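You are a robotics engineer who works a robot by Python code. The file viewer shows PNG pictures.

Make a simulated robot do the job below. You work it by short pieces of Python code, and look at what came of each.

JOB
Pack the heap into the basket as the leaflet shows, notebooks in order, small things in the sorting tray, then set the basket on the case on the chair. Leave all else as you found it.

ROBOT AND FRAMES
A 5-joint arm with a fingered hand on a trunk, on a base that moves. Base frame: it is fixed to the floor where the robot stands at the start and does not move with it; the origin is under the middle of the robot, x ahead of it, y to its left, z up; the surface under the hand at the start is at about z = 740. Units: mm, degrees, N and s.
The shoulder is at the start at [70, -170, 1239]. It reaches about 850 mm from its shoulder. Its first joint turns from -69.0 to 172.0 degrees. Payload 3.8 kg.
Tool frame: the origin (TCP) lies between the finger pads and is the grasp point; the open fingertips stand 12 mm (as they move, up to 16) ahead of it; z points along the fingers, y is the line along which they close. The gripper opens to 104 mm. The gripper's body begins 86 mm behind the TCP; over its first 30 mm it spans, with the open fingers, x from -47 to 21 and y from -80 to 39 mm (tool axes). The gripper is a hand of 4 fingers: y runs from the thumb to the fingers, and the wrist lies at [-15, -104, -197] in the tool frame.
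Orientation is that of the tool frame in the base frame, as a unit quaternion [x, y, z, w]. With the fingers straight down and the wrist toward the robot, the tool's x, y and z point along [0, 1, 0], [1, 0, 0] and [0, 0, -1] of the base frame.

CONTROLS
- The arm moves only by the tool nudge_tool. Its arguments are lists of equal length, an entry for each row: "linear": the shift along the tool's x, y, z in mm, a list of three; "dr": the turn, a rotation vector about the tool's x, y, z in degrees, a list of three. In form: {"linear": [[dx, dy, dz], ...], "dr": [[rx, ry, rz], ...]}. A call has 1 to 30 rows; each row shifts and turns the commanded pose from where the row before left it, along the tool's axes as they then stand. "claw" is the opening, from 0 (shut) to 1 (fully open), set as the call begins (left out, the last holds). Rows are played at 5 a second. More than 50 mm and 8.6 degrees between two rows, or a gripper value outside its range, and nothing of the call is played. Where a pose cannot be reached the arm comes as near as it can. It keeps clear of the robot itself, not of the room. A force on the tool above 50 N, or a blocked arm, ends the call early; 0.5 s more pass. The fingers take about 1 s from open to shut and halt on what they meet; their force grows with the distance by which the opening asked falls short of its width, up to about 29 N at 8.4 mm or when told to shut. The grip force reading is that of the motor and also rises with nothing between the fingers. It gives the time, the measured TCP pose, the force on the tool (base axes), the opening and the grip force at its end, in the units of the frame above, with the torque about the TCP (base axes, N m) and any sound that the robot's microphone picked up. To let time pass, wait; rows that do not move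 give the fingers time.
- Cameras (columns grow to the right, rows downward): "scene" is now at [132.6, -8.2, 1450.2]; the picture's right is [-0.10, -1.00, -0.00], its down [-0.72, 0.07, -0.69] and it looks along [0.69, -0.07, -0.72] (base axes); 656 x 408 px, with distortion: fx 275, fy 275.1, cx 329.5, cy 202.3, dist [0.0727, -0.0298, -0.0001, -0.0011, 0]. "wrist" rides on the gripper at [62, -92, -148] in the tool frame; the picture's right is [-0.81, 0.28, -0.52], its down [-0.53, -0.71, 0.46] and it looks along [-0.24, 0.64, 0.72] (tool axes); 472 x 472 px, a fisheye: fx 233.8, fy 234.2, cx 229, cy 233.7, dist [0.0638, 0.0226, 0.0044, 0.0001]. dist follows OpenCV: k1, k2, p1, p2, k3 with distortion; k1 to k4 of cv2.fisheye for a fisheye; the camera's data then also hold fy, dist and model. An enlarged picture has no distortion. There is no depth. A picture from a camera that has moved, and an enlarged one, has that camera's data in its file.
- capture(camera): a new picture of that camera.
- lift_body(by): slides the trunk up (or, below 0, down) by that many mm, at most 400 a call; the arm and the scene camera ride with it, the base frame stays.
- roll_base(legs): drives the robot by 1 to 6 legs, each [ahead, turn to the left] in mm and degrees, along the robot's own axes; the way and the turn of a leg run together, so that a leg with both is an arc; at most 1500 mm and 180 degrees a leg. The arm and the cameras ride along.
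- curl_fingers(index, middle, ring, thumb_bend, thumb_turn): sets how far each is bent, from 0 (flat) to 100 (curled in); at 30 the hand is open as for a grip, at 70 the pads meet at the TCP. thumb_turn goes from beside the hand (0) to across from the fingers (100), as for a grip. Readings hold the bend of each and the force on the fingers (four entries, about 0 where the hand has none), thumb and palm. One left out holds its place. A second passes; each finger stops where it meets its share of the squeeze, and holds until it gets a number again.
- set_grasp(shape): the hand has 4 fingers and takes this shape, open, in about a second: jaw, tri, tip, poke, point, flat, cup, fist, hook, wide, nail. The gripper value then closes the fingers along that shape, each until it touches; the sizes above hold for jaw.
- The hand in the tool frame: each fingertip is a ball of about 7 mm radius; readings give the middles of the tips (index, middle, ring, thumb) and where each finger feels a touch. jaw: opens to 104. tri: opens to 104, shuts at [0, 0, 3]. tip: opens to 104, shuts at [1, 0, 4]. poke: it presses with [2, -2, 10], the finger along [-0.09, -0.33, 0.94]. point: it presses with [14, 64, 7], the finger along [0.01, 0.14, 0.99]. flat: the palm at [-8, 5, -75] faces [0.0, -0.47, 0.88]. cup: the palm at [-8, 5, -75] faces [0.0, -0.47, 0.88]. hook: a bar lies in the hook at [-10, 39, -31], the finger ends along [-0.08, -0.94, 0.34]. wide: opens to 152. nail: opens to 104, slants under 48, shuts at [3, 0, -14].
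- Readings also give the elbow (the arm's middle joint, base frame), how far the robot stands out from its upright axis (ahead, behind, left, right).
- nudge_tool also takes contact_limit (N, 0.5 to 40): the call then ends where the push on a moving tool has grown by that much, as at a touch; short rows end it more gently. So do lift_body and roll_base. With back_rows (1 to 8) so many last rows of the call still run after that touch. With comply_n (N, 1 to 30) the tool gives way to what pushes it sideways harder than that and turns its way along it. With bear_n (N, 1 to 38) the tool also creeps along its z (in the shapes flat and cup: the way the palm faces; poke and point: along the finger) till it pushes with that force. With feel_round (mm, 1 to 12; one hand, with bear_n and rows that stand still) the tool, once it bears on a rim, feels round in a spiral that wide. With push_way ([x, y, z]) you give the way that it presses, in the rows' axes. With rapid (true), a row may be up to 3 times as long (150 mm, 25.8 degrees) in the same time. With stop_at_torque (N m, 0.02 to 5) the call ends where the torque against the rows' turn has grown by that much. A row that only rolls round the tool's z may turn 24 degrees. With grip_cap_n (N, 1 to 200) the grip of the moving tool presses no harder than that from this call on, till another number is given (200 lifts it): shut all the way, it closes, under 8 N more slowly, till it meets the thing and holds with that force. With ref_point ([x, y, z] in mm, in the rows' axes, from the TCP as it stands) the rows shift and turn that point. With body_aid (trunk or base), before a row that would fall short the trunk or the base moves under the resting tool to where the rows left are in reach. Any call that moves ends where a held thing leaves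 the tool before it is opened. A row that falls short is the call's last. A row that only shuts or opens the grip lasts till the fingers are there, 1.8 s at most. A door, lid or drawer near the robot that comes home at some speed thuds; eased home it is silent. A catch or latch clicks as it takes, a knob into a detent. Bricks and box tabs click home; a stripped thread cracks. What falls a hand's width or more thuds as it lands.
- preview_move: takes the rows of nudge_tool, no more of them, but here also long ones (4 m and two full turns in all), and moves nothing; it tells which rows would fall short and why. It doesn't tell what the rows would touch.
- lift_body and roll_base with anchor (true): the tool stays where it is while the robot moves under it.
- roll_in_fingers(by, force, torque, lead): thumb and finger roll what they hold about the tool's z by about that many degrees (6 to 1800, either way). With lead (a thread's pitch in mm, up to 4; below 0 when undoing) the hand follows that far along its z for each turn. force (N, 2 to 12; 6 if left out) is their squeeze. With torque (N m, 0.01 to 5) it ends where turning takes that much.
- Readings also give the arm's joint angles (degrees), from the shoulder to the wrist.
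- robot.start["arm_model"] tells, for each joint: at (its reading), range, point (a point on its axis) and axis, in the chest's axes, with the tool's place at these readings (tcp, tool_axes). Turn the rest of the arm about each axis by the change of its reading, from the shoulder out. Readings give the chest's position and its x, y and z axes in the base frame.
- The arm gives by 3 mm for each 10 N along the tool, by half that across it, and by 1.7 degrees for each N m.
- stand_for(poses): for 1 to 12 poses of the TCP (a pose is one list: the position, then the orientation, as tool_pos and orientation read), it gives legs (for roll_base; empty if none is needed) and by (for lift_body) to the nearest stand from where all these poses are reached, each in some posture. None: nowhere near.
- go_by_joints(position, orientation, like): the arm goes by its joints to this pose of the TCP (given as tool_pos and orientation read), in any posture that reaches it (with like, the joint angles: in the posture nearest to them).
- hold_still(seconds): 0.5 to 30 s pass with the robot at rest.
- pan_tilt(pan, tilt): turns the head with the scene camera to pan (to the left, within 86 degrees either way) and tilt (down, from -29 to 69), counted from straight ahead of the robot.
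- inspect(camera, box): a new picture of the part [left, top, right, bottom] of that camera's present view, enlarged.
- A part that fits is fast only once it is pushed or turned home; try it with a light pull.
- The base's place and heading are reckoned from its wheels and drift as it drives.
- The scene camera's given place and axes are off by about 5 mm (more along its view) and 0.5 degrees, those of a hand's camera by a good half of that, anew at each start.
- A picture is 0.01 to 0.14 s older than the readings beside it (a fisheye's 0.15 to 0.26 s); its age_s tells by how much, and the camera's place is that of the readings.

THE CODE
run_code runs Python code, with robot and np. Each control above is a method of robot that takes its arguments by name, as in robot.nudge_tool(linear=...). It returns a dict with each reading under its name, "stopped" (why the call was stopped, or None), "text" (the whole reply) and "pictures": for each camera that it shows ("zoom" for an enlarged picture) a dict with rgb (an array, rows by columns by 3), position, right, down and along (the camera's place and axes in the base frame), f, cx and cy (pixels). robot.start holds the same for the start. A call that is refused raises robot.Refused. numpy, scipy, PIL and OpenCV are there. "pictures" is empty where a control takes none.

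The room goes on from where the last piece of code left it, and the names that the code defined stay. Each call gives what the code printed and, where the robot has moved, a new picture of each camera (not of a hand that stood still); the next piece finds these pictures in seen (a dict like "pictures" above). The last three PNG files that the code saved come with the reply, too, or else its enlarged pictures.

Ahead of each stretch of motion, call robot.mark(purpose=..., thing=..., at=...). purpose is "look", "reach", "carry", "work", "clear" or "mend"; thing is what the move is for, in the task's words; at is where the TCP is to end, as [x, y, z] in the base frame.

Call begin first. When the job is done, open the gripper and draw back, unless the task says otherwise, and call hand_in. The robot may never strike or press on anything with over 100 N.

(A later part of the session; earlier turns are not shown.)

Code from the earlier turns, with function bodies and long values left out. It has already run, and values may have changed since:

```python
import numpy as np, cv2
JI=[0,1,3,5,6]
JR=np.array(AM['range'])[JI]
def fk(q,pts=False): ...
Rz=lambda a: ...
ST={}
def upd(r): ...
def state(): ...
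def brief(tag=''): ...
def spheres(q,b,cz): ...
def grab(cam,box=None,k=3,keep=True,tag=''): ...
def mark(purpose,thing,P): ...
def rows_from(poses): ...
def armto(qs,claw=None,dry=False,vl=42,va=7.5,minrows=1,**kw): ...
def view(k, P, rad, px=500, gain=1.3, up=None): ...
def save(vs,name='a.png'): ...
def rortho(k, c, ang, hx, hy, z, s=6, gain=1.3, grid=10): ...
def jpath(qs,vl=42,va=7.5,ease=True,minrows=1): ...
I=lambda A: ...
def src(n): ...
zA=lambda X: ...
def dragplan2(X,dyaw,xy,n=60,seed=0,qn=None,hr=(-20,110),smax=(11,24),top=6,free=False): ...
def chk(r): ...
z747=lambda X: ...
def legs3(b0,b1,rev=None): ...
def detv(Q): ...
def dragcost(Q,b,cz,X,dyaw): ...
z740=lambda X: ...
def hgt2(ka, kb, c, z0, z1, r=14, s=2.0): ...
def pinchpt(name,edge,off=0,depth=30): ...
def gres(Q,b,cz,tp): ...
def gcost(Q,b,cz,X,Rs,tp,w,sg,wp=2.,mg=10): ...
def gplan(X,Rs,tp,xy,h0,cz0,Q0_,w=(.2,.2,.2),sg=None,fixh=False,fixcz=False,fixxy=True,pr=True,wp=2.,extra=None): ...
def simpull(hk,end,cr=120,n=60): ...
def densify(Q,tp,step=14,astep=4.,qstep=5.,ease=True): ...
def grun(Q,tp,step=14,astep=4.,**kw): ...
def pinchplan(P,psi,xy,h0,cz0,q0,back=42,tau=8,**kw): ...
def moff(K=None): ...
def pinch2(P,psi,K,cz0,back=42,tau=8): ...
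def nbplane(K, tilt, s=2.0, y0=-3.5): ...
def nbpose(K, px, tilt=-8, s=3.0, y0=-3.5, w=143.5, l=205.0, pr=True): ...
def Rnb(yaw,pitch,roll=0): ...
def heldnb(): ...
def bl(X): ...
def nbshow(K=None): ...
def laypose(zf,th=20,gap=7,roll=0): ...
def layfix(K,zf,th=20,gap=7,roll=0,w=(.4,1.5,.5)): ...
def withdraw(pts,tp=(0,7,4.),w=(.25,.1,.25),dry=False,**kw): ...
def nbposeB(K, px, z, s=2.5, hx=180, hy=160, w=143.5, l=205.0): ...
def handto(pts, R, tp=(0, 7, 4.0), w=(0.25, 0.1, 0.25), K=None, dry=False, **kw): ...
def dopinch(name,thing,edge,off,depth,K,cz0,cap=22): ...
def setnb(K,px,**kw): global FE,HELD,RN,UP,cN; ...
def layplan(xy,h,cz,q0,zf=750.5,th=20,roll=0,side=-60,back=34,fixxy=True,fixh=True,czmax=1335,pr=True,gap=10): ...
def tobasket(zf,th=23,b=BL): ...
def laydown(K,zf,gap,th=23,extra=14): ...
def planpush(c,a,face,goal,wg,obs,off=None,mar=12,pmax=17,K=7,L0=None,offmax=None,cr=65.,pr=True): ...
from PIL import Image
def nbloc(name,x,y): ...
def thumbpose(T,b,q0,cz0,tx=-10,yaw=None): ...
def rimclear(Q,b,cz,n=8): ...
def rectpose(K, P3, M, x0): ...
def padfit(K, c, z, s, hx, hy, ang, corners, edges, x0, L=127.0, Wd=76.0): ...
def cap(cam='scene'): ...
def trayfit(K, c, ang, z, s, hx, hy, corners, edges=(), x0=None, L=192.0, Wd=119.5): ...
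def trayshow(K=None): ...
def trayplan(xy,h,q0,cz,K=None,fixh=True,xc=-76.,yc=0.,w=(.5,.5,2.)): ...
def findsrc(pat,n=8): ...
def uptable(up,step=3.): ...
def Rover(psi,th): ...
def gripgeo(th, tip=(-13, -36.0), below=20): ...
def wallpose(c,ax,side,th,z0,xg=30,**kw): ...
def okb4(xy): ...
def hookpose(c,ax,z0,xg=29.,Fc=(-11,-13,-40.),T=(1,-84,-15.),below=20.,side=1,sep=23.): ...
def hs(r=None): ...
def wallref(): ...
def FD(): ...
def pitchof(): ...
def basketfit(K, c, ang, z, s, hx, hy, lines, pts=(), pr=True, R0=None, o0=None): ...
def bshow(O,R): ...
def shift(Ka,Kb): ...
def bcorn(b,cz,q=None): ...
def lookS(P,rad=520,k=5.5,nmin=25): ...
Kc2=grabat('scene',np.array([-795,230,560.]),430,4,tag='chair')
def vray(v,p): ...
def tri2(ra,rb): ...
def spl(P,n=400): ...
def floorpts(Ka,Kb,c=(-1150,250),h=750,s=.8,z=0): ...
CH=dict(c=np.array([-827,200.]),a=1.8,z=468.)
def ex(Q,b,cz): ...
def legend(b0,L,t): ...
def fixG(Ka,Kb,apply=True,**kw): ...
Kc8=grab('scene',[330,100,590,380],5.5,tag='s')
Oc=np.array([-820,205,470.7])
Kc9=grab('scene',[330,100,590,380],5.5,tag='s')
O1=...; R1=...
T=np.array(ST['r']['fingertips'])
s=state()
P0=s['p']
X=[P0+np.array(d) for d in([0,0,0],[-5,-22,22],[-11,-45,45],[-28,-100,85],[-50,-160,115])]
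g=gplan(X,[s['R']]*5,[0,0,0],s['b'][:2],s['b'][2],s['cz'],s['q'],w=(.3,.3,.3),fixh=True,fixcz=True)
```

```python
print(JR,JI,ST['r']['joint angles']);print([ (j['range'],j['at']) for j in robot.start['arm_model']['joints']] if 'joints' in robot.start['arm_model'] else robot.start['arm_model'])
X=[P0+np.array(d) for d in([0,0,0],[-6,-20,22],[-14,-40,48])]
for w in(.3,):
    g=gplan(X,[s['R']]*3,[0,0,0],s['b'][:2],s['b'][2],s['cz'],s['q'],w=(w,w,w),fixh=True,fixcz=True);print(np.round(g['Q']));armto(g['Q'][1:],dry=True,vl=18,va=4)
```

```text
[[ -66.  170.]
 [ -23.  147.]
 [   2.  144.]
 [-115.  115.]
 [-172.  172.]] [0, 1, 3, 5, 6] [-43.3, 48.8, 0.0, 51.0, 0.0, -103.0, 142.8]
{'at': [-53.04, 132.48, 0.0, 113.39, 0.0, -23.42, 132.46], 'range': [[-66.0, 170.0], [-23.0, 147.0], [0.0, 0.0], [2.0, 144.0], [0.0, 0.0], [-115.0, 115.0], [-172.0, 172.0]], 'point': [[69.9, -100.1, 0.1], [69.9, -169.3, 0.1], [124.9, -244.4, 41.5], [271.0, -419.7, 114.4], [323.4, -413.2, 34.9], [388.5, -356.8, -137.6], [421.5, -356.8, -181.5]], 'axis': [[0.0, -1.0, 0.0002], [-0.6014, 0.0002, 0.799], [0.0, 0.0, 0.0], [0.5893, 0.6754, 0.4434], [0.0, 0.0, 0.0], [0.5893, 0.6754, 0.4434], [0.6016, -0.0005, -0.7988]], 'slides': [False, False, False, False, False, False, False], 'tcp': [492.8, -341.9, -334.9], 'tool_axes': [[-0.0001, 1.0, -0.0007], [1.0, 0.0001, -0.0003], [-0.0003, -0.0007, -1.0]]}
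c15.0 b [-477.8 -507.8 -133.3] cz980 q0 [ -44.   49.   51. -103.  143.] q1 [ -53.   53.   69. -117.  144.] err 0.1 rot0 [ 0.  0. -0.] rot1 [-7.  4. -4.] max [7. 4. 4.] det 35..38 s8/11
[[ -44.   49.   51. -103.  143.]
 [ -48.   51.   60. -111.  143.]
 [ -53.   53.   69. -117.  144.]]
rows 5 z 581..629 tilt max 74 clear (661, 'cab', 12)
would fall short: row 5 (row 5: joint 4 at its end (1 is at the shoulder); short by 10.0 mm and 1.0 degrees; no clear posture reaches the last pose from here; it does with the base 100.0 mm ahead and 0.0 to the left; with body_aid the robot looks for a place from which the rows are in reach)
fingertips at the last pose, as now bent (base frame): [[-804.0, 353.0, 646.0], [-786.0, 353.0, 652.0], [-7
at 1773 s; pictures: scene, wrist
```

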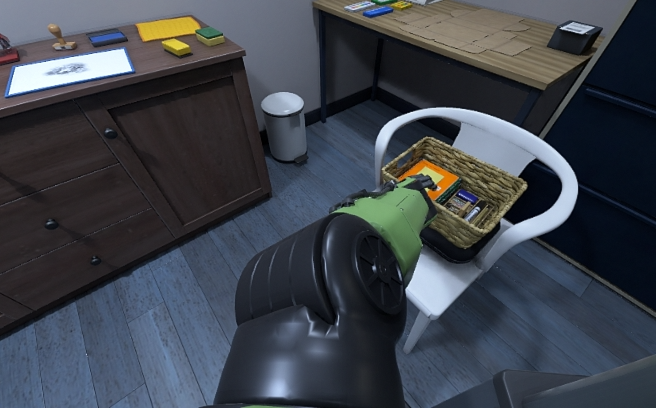

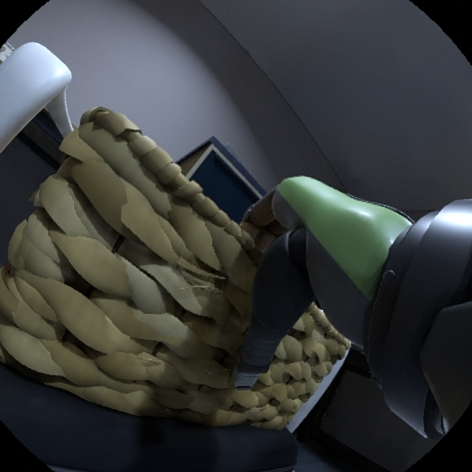

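```python
X=[P0+np.array(d) for d in([0,0,0],[-5,-20,24],[-12,-42,50],[-28,-90,95],[-48,-140,135])]
g=gplan(X,[s['R']]*5,[0,0,0],s['b'][:2],s['b'][2],s['cz'],s['q'],w=(.1,.1,.1),fixh=True,fixcz=True,extra=lambda Q,b,cz:np.r_[np.maximum(0,-107-Q[:,3])*5,(Q[0]-s['q'])*3]);print(np.round(g['Q']),np.round(g['e']))
for q in g['Q']:
    p,R=gres(q[None],g['b'],g['cz'],[0,0,0]);print(np.round((p[0]+np.vstack([T,[-8,5,-75]])@R[0].T-O1)@R1)[[0,2,3,4]].tolist(),np.round(spheres(q,g['b'],g['cz'])[[3,7,10]]).tolist())
armto(g['Q'][1:],dry=True,vl=22,va=4)
```

```text
c396.6 b [-477.8 -507.8 -133.3] cz980 q0 [ -43.   49.   51. -103.  143.] q1 [-105.   81.  115. -108.  -40.] err 1.4 rot0 [ 0.  0. -0.] rot1 [67. 82. 90.] max [ 67.  82. 109.] det 20..37 s9/15
[[ -43.   49.   51. -103.  143.]
 [ -59.   53.   72. -107.  137.]
 [ -68.   59.   84. -107.   99.]
 [ -81.   69.  100. -107.   42.]
 [-105.   81.  115. -108.  -40.]] [[   0.    0.   -0.]
 [  -2.    3.  -18.]
 [ -11.  -13.  -57.]
 [ -37.  -44. -109.]
 [  67.   82.   90.]]
[[43.0, 91.0, 129.0], [11.0, 93.0, 140.0], [22.0, 139.0, 55.0], [55.0, 161.0, 147.0]] [[-745.0, -171.0, 797.0, 62.0], [-893.0, -108.0, 562.0, 52.0], [-953.0, -39.0, 551.0, 24.0]]
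[[54.0, 110.0, 151.0], [26.0, 107.0, 169.0], [7.0, 157.0, 88.0], [59.0, 180.0, 172.0]] [[-737.0, -140.0, 849.0, 62.0], [-855.0, -132.0, 590.0, 52.0], [-921.0, -75.0, 559.0, 24.0]]
[[70.0, 131.0, 166.0], [62.0, 126.0, 199.0], [-8.0, 177.0, 155.0], [87.0, 201.0, 182.0]] [[-758.0, -133.0, 889.0, 62.0], [-846.0, -153.0, 618.0, 52.0], [-874.0, -97.0, 551.0, 24.0]]
[[84.0, 178.0, 194.0], [111.0, 178.0, 216.0], [35.0, 222.0, 258.0], [95.0, 249.0, 180.0]] [[-798.0, -140.0, 931.0, 62.0], [-821.0, -193.0, 652.0, 52.0], [-783.0, -122.0, 607.0, 24.0]]
[[87.0, 216.0, 242.0], [103.0, 217.0, 211.0], [119.0, 300.0, 259.0], [35.0, 261.0, 217.0]] [[-854.0, -171.0, 964.0, 62.0], [-750.0, -195.0, 700.0, 52.0], [-758.0, -135.0, 770.0, 24.0]]
rows 60 z 581..718 tilt max 128 clear (661, 'cab', 12)
would fall short: row 15, 17, 19, 21, 23, 25, 27, 29 (row 15: joint 1 at its end (1 is at the shoulder); short by 4.0 mm and 4.0 degrees; no clear posture reaches the last pose from here; it does with the base -100.0 mm ahead and 0.0 to the left; with body_aid the robot looks for a place from which the rows are in reach)
fingertips at the last pose, as now bent (base frame): [[-833.0, 321.0, 656.0
at 1773 s; pictures: scene, wrist
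```

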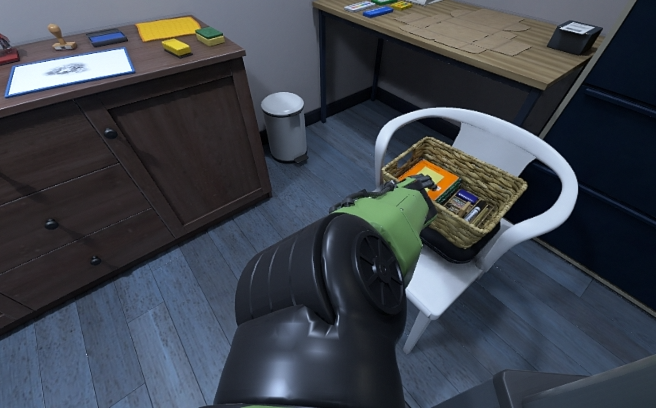

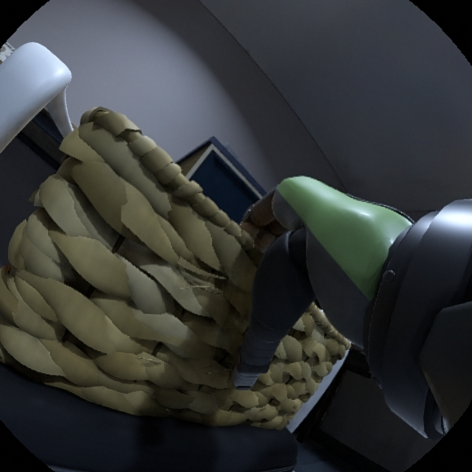

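```python
tipw=lambda q:(lambda pR:(pR[0][0]+T@pR[1][0].T-O1)@R1)(gres(np.array(q)[None],s['b'],s['cz'],[0,0,0]))
for j in range(5):
    d=np.zeros(5);d[j]=5;print(j,np.round(tipw(s['q']+d)-tipw(s['q']))[[0,3]].tolist())
for Qw in([[-44,52,60,-109,143],[-38,58,72,-110,143]],[[-44,50,60,-109,143],[-42,52,78,-110,143]],[[-45,52,60,-110,143],[-42,62,78,-111,143]]):
    Qp=jpath(np.vstack([s['q'],Qw]),20,4);print(Qw)
    for q in Qp: print('  ',np.round(tipw(q))[[0,2,3]].tolist(),np.round(spheres(q,s['b'],s['cz'])[10]))
```

```text
0 [[25.0, 23.0, -21.0], [30.0, 28.0, -20.0]]
1 [[50.0, -6.0, 35.0], [51.0, -11.0, 32.0]]
2 [[16.0, 20.0, -19.0], [14.0, 24.0, -16.0]]
3 [[10.0, -4.0, -17.0], [9.0, 0.0, -13.0]]
4 [[2.0, -0.0, 2.0], [7.0, -3.0, -1.0]]
[[-44, 52, 60, -109, 143], [-38, 58, 72, -110, 143]]
   [[43.0, 92.0, 129.0], [11.0, 94.0, 140.0], [22.0, 140.0, 55.0]] [-954.  -39.  551.   24.]
   [[51.0, 97.0, 131.0], [18.0, 99.0, 141.0], [29.0, 145.0, 56.0]] [-959.  -46.  553.   24.]
   [[62.0, 105.0, 133.0], [30.0, 107.0, 144.0], [40.0, 153.0, 59.0]] [-968.  -57.  556.   24.]
   [[76.0, 117.0, 137.0], [44.0, 118.0, 147.0], [54.0, 164.0, 62.0]] [-978.  -72.  561.   24.]
   [[91.0, 128.0, 139.0], [58.0, 128.0, 149.0], [68.0, 175.0, 64.0]] [-988.  -86.  565.   24.]
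   [[106.0, 137.0, 137.0], [73.0, 136.0, 146.0], [84.0, 185.0, 63.0]] [-999. -100.  569.   24.]
   [[121.0, 147.0, 135.0], [88.0, 145.0, 144.0], [99.0, 196.0, 62.0]] [-1010.  -113.   572.    24.]
   [[136.0, 157.0, 134.0], [103.0, 154.0, 142.0], [114.0, 207.0, 62.0]] [-1021.  -127.   577.    24.]
   [[151.0, 167.0, 134.0], [118.0, 163.0, 141.0], [130.0, 219.0, 62.0]] [-1031.  -141.   581.    24.]
   [[166.0, 178.0, 134.0], [132.0, 173.0, 140.0], [144.0, 230.0, 63.0]] [-1041.  -155.   587.    24.]
   [[180.0, 189.0, 135.0], [147.0, 183.0, 140.0], [159.0, 242.0, 64.0]] [-1051.  -169.   592.    24.]
   [[192.0, 198.0, 136.0], [158.0, 191.0, 141.0], [170.0, 252.0, 66.0]] [-1058.  -180.   597.    24.]
   [[199.0, 203.0, 137.0], [166.0, 196.0, 141.0], [177.0, 258.0, 67.0]] [-1062.  -187.   601.    24.]
[[-44, 50, 60, -109, 143], [-42, 52, 78, -110, 143]]
   [[43.0, 92.0, 129.0], [11.0, 94.0, 140.0], [22.0, 140.0, 55.0]] [-954.  -39.  551.   24.]
   [[49.0, 99.0, 128.0], [16.0, 102.0, 139.0], [27.0, 148.0, 54.0]] [-957.  -49.  551.   24.]
   [[58.0, 112.0, 127.0], [25.0, 114.0, 138.0], [36.0, 161.0, 53.0]] [-963.  -64.  551.   24.]
   [[68.0, 129.0, 126.0], [35.0, 130.0, 136.0], [45.0, 178.0, 52.0]] [-969.  -84.  552.   24.]
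   [[80.0, 142.0, 118.0], [47.0, 141.0, 128.0], [57.0, 193.0, 46.0]] [-976. -102.  552.   24.]
   [[92.0, 155.0, 111.0], [59.0, 153.0, 120.0], [68.0, 208.0, 41.0]] [-982. -120.  552.   24.]
   [[104.0, 169.0, 104.0], [71.0, 166.0, 113.0], [79.0, 224.0, 36.0]] [-988. -138.  552.   24.]
   [[115.0, 184.0, 99.0], [82.0, 179.0, 107.0], [89.0, 241.0, 32.0]] [-993. -156.  554.   24.]
   [[126.0, 199.0, 93.0], [93.0, 193.0, 101.0], [99.0, 258.0, 29.0]] [-997. -174.  556.   24.]
   [[134.0, 212.0, 90.0], [101.0, 205.0, 97.0], [107.0, 272.0, 27.0]] [-1001.  -189.   559.    24.]
   [[139.0, 219.0, 88.0], [106.0, 212.0, 95.0], [111.0, 280.0, 26.0]] [-1002.  -198.   560.    24.]
[[-45, 52, 60, -110, 143], [-42, 62, 78, -111, 143]]
   [[43.0, 92.0, 129.0], [11.0, 94.0, 140.0], [22.0, 140.0, 55.0]] [-954.  -39.  551.   24.]
   [[51.0, 97.0, 133.0], [18.0, 99.0, 143.0], [29.0, 144.0, 58.0]] [-959.  -46.  554.   24.]
   [[62.0, 106.0, 138.0], [30.0, 108.0, 148.0], [40.0, 153.0, 63.0]] [-967.  -58.  558.   24.]
   [[76.0, 118.0, 145.0], [43.0, 119.0, 155.0], [53.0, 164.0, 69.0]] [-977.  -72.  565.   24.]
   [[92.0, 128.0, 146.0], [59.0, 128.0, 156.0], [69.0, 173.0, 71.0]] [-988.  -86.  569.   24.]
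   [[109.0, 137.0, 146.0], [76.0, 136.0, 156.0], [85.0, 183.0, 71.0]] [-1000.  -100.   574.    24.]
   [[126.0, 146.0, 147.0], [93.0, 144.0, 156.0], [102.0, 193.0, 72.0]] [-1011.  -114.   579.    24.]
   [[142.0, 156.0, 148.0], [109.0, 152.0, 156.0], [118.0, 204.0, 74.0]] [-1021.  -129.   584.    24.]
   [[158.0, 167.0, 149.0], [125.0, 162.0, 157.0], [133.0, 215.0, 76.0]] [-1031.  -143.   590.    24.]
   [[174.0, 177.0, 151.0], [141.0, 171.0, 158.0], [149.0, 227.0, 78.0]] [-1041.  -158.   596.    24.]
   [[189.0, 189.0, 153.0], [157.0, 181.0, 159.0], [163.0, 239.0, 81.0]] [-1049.  -173.   603.    24.]
   [[204.0, 201.0, 156.0], [172.0, 192.0, 162.0], [177.0, 251.0, 84.0]] [-1057.  -188.   610.    24.]
   [[216.0, 210.0, 158.0], [184.0, 201.0, 164.0], [188.0, 261.0, 87.0]] [-1063.  -200.   615.    24.]
   [[223.0, 217.0, 160.0], [191.0, 207.0, 165.0], [195.0, 267.0, 89.0]] [-1067.  -208.   619.    24.]
at 1773 s; pictures: none, as the robot has not moved
```

```python
Qw=np.array([[-47,52.5,60,-110.5,143],[-46,60,69,-110,143],[-38,78,84,-104,143]],float)
Qp=jpath(np.vstack([s['q'],Qw]),26,4.5)
for q in Qp: print('  ',np.round(tipw(q))[[0,2,3]].tolist(),np.round(spheres(q,s['b'],s['cz'])[10]))
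lin,dr=rows_from([fk(q) for q in Qp]);t=robot.preview_move(linear=lin,dr=dr)['text'];print(t[:200])
k=next(i for i,q in enumerate(Qp) if tipw(q)[3][1]>178);print(k,len(lin))
ok=t.startswith('every row') and all(np.hypot(tipw(q)[0][1]-130,tipw(q)[0][2]-128)>22 for q in Qp)
if ok:
    mark('clear','basket',gres(Qw[-1:],s['b'],s['cz'],[0,0,0])[0][0])
    r=upd(robot.nudge_tool(linear=lin[:k],dr=dr[:k]));hs();chk(r)
    r=upd(robot.nudge_tool(linear=lin[k:],dr=dr[k:],claw=1.));hs();brief()
```

```text
[[43.0, 92.0, 129.0], [11.0, 94.0, 140.0], [22.0, 140.0, 55.0]] [-954.  -39.  551.   24.]
   [[52.0, 97.0, 137.0], [19.0, 99.0, 148.0], [30.0, 143.0, 62.0]] [-960.  -46.  556.   24.]
   [[65.0, 106.0, 151.0], [33.0, 108.0, 161.0], [42.0, 150.0, 74.0]] [-968.  -58.  565.   24.]
   [[85.0, 117.0, 160.0], [53.0, 117.0, 171.0], [60.0, 159.0, 84.0]] [-981.  -73.  575.   24.]
   [[109.0, 126.0, 163.0], [76.0, 125.0, 173.0], [84.0, 169.0, 87.0]] [-998.  -88.  582.   24.]
   [[133.0, 135.0, 166.0], [100.0, 133.0, 176.0], [107.0, 179.0, 90.0]] [-1014.  -104.   590.    24.]
   [[156.0, 146.0, 170.0], [123.0, 142.0, 179.0], [129.0, 190.0, 95.0]] [-1029.  -120.   598.    24.]
   [[178.0, 157.0, 174.0], [145.0, 151.0, 182.0], [151.0, 201.0, 99.0]] [-1044.  -137.   607.    24.]
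   [[201.0, 168.0, 179.0], [168.0, 161.0, 186.0], [173.0, 212.0, 104.0]] [-1059.  -152.   616.    24.]
   [[223.0, 179.0, 184.0], [191.0, 170.0, 190.0], [195.0, 224.0, 109.0]] [-1073.  -168.   626.    24.]
   [[245.0, 192.0, 190.0], [213.0, 181.0, 195.0], [217.0, 236.0, 115.0]] [-1086.  -184.   637.    24.]
   [[266.0, 204.0, 196.0], [234.0, 192.0, 201.0], [237.0, 249.0, 122.0]] [-1099.  -200.   648.    24.]
   [[287.0, 218.0, 204.0], [255.0, 204.0, 208.0], [258.0, 263.0, 130.0]] [-1110.  -217.   659.    24.]
   [[306.0, 232.0, 212.0], [276.0, 217.0, 215.0], [277.0, 277.0, 138.0]] [-1121.  -233.   671.    24.]
   [[326.0, 246.0, 221.0], [296.0, 230.0, 223.0], [295.0, 291.0, 148.0]] [-1131.  -249.   683.    24.]
   [[344.0, 261.0, 231.0], [315.0, 243.0, 232.0], [313.0, 306.0, 157.0]] [-1140.  -266.   696.    24.]
   [[362.0, 277.0, 241.0], [333.0, 258.0, 242.0], [330.0, 321.0, 168.0]] [-1147.  -283.   709.    24.]
   [[375.0, 289.0, 250.0], [347.0, 269.0, 250.0], [343.0, 333.0, 176.0]] [-1153.  -296.   720.    24.]
   [[383.0, 298.0, 255.0], [356.0, 277.0, 255.0], [351.0, 341.0, 182.0]] [-1156.  -304.   726.    24.]
every row is in reach
fingertips at the last pose, as now bent (base frame): [[-1156.0, 269.0, 724.0], [-1141.0, 280.0, 722.0], [-1125.0, 282.0, 723.0], [-1135.0, 220.0, 649.0]]
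5 18
1774.9 bend [37.0, 25.0, 25.0, 10.0, 100.0] ff [0.0, 0.0, 0.0, 0.1, 0.0, 0.0] gf 0.1 F [-0.1, -0.6, -0.1] M [-0.01, -0.01, 0.01]
   tips [[6.2, 50.6, 2.1], [-11.1, 68.5, 2.7], [-28.1, 66.7, -1.8], [-26.1, -69.5, -7.9]] 
   touch None
1778.2 bend [14.0, 16.0, 13.0, 0.0, 100.0] ff [0.0, 0.0, 0.0, 0.0, 0.0, 0.0] gf 0.0 F [0.1, 0.0, -0.1] M [-0.03, 0.05, 0.04]
   tips [[5.9, 83.2, -15.4], [-11.3, 82.2, -12.7], [-26.8, 83.6, -17.4], [0.2, -82.8, -15.0]] 
   touch None
 stop: None p [-1172.   -121.5   705.9] yaw 95.1 z [-26.6  40.4] b [-477.9 -507.8 -133.3] cz 979.5 q [ -38.1   78.1   84.5 -104.8  143. ] F [0.1, 0.0, -0.1] w 151.1 gf 0.0
at 1778 s; pictures: scene, wrist
```

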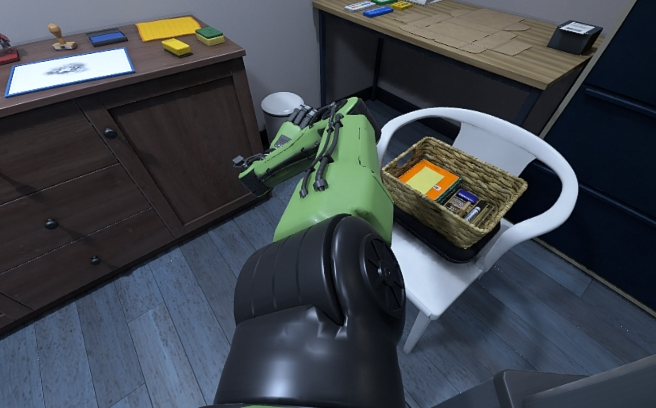

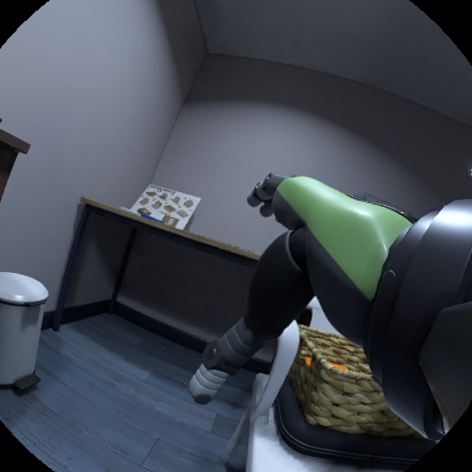

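```python
Kf=grab('scene',[370,110,570,290],6,tag='s')
save([view(Kf,[-820,200,520],270,1100)],'a.png')
save([rortho(Kf,O1[:2],184.1,180,150,O1[2]+57,s=3,grid=0),rortho(Kf,O1[:2],184.1,180,150,O1[2]+25,s=3,grid=0)],'b.png')
save([rortho(k,CH['c'],91.8,330,300,445,s=1.4,grid=50,gain=1.5) for k in(Kc2,Kf)],'c.png')
```

```text
at 1778 s; pictures: a.png, b.png, c.png
```

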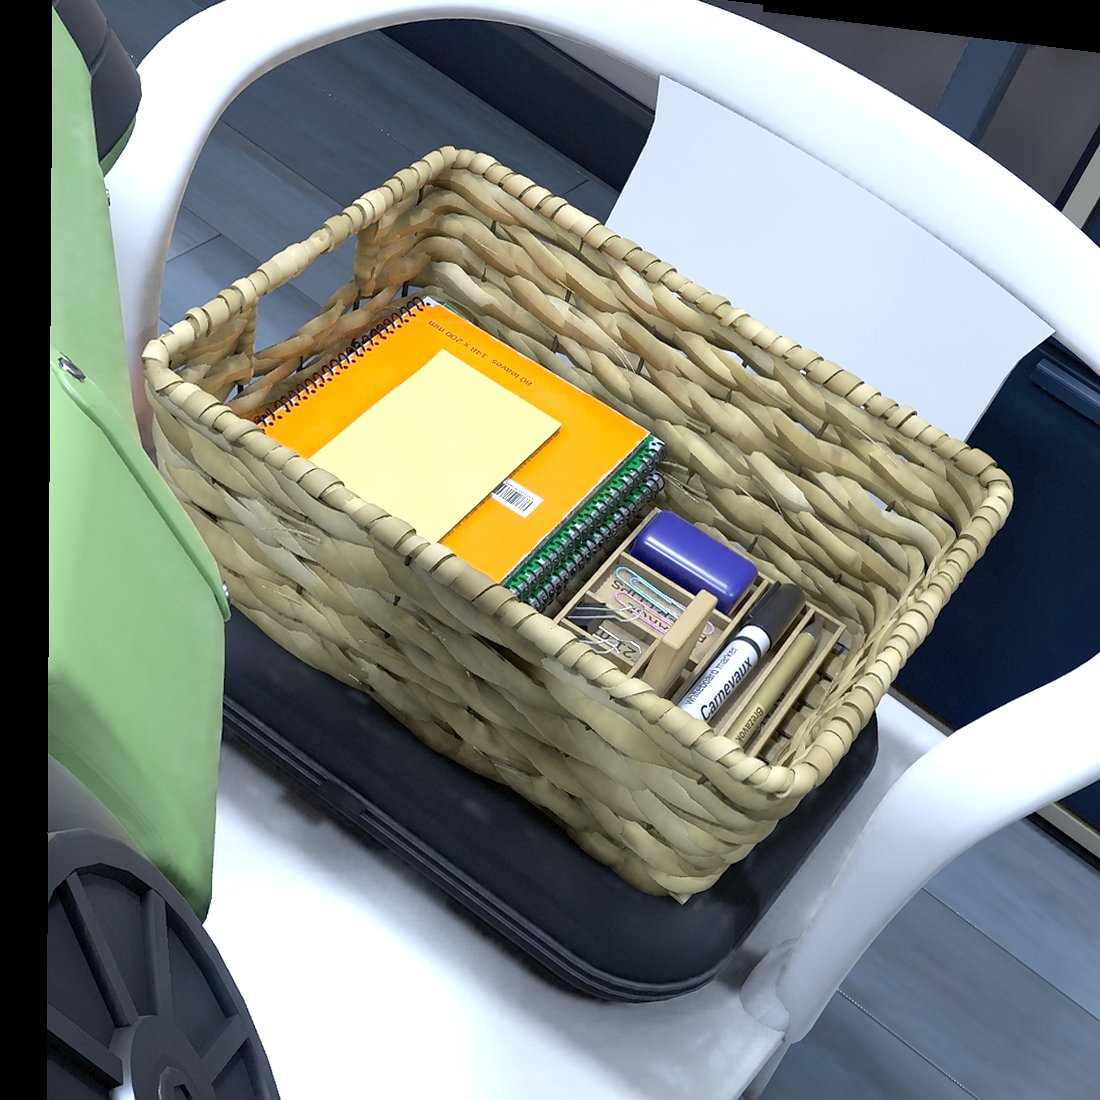

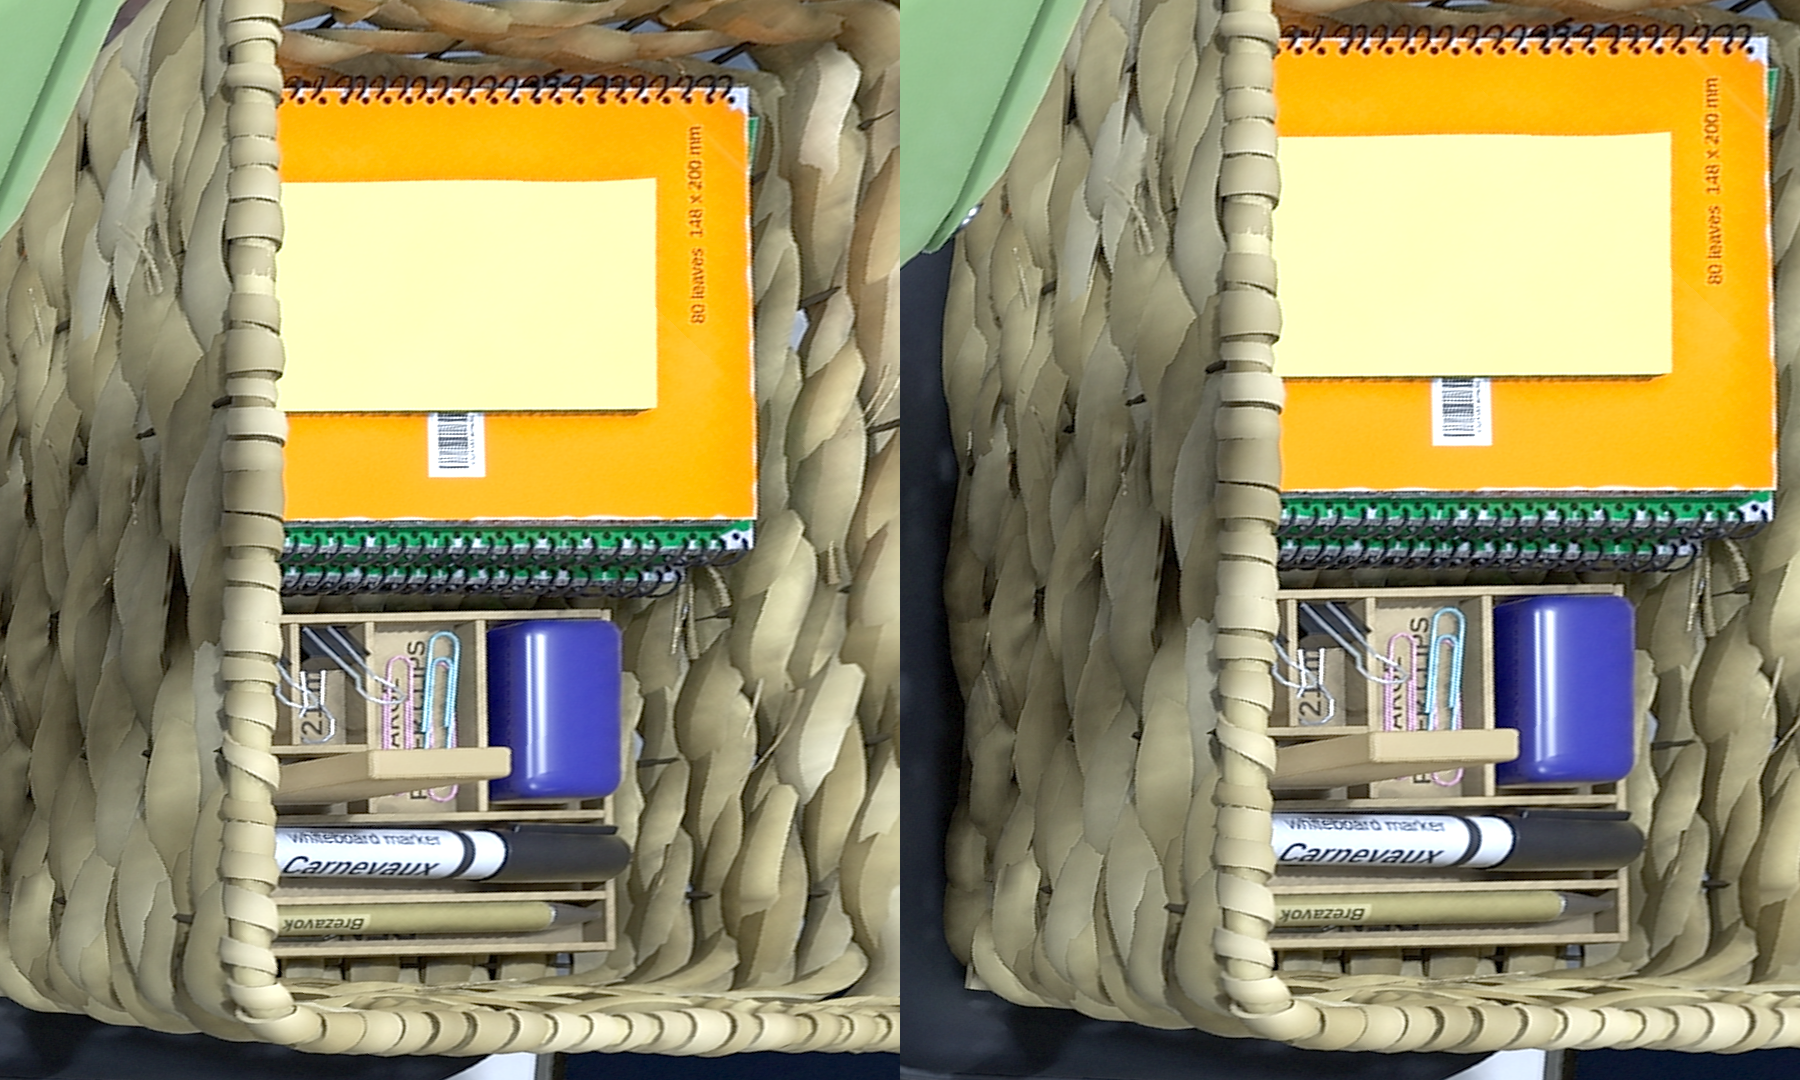

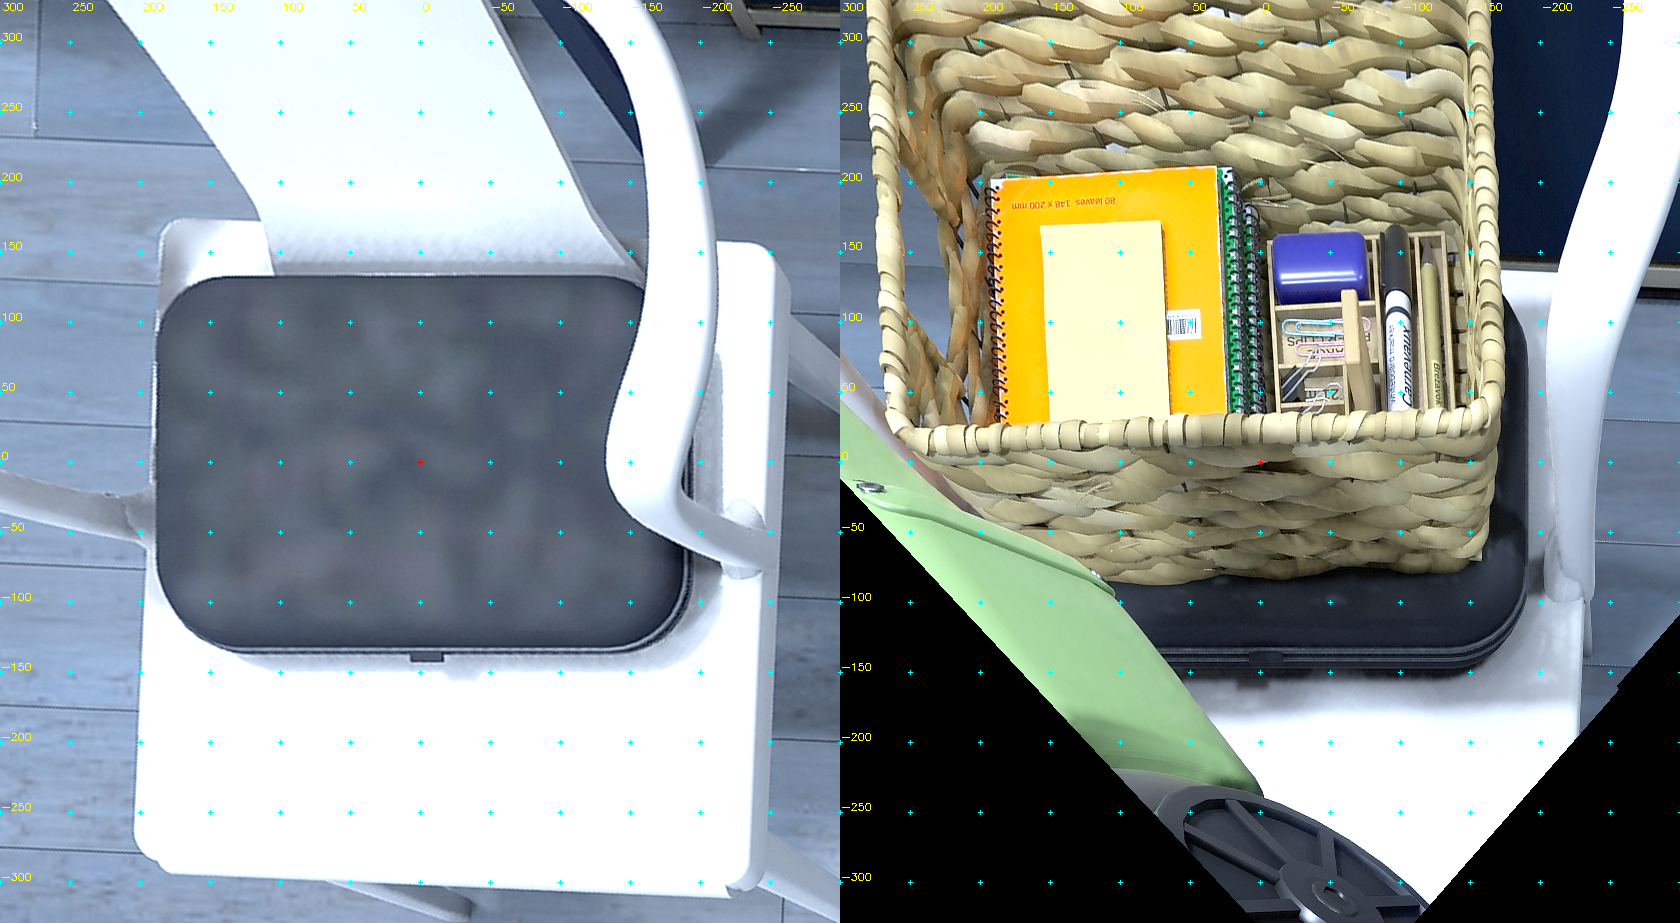

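Request:
hand_in()

```text
Handed in.
```

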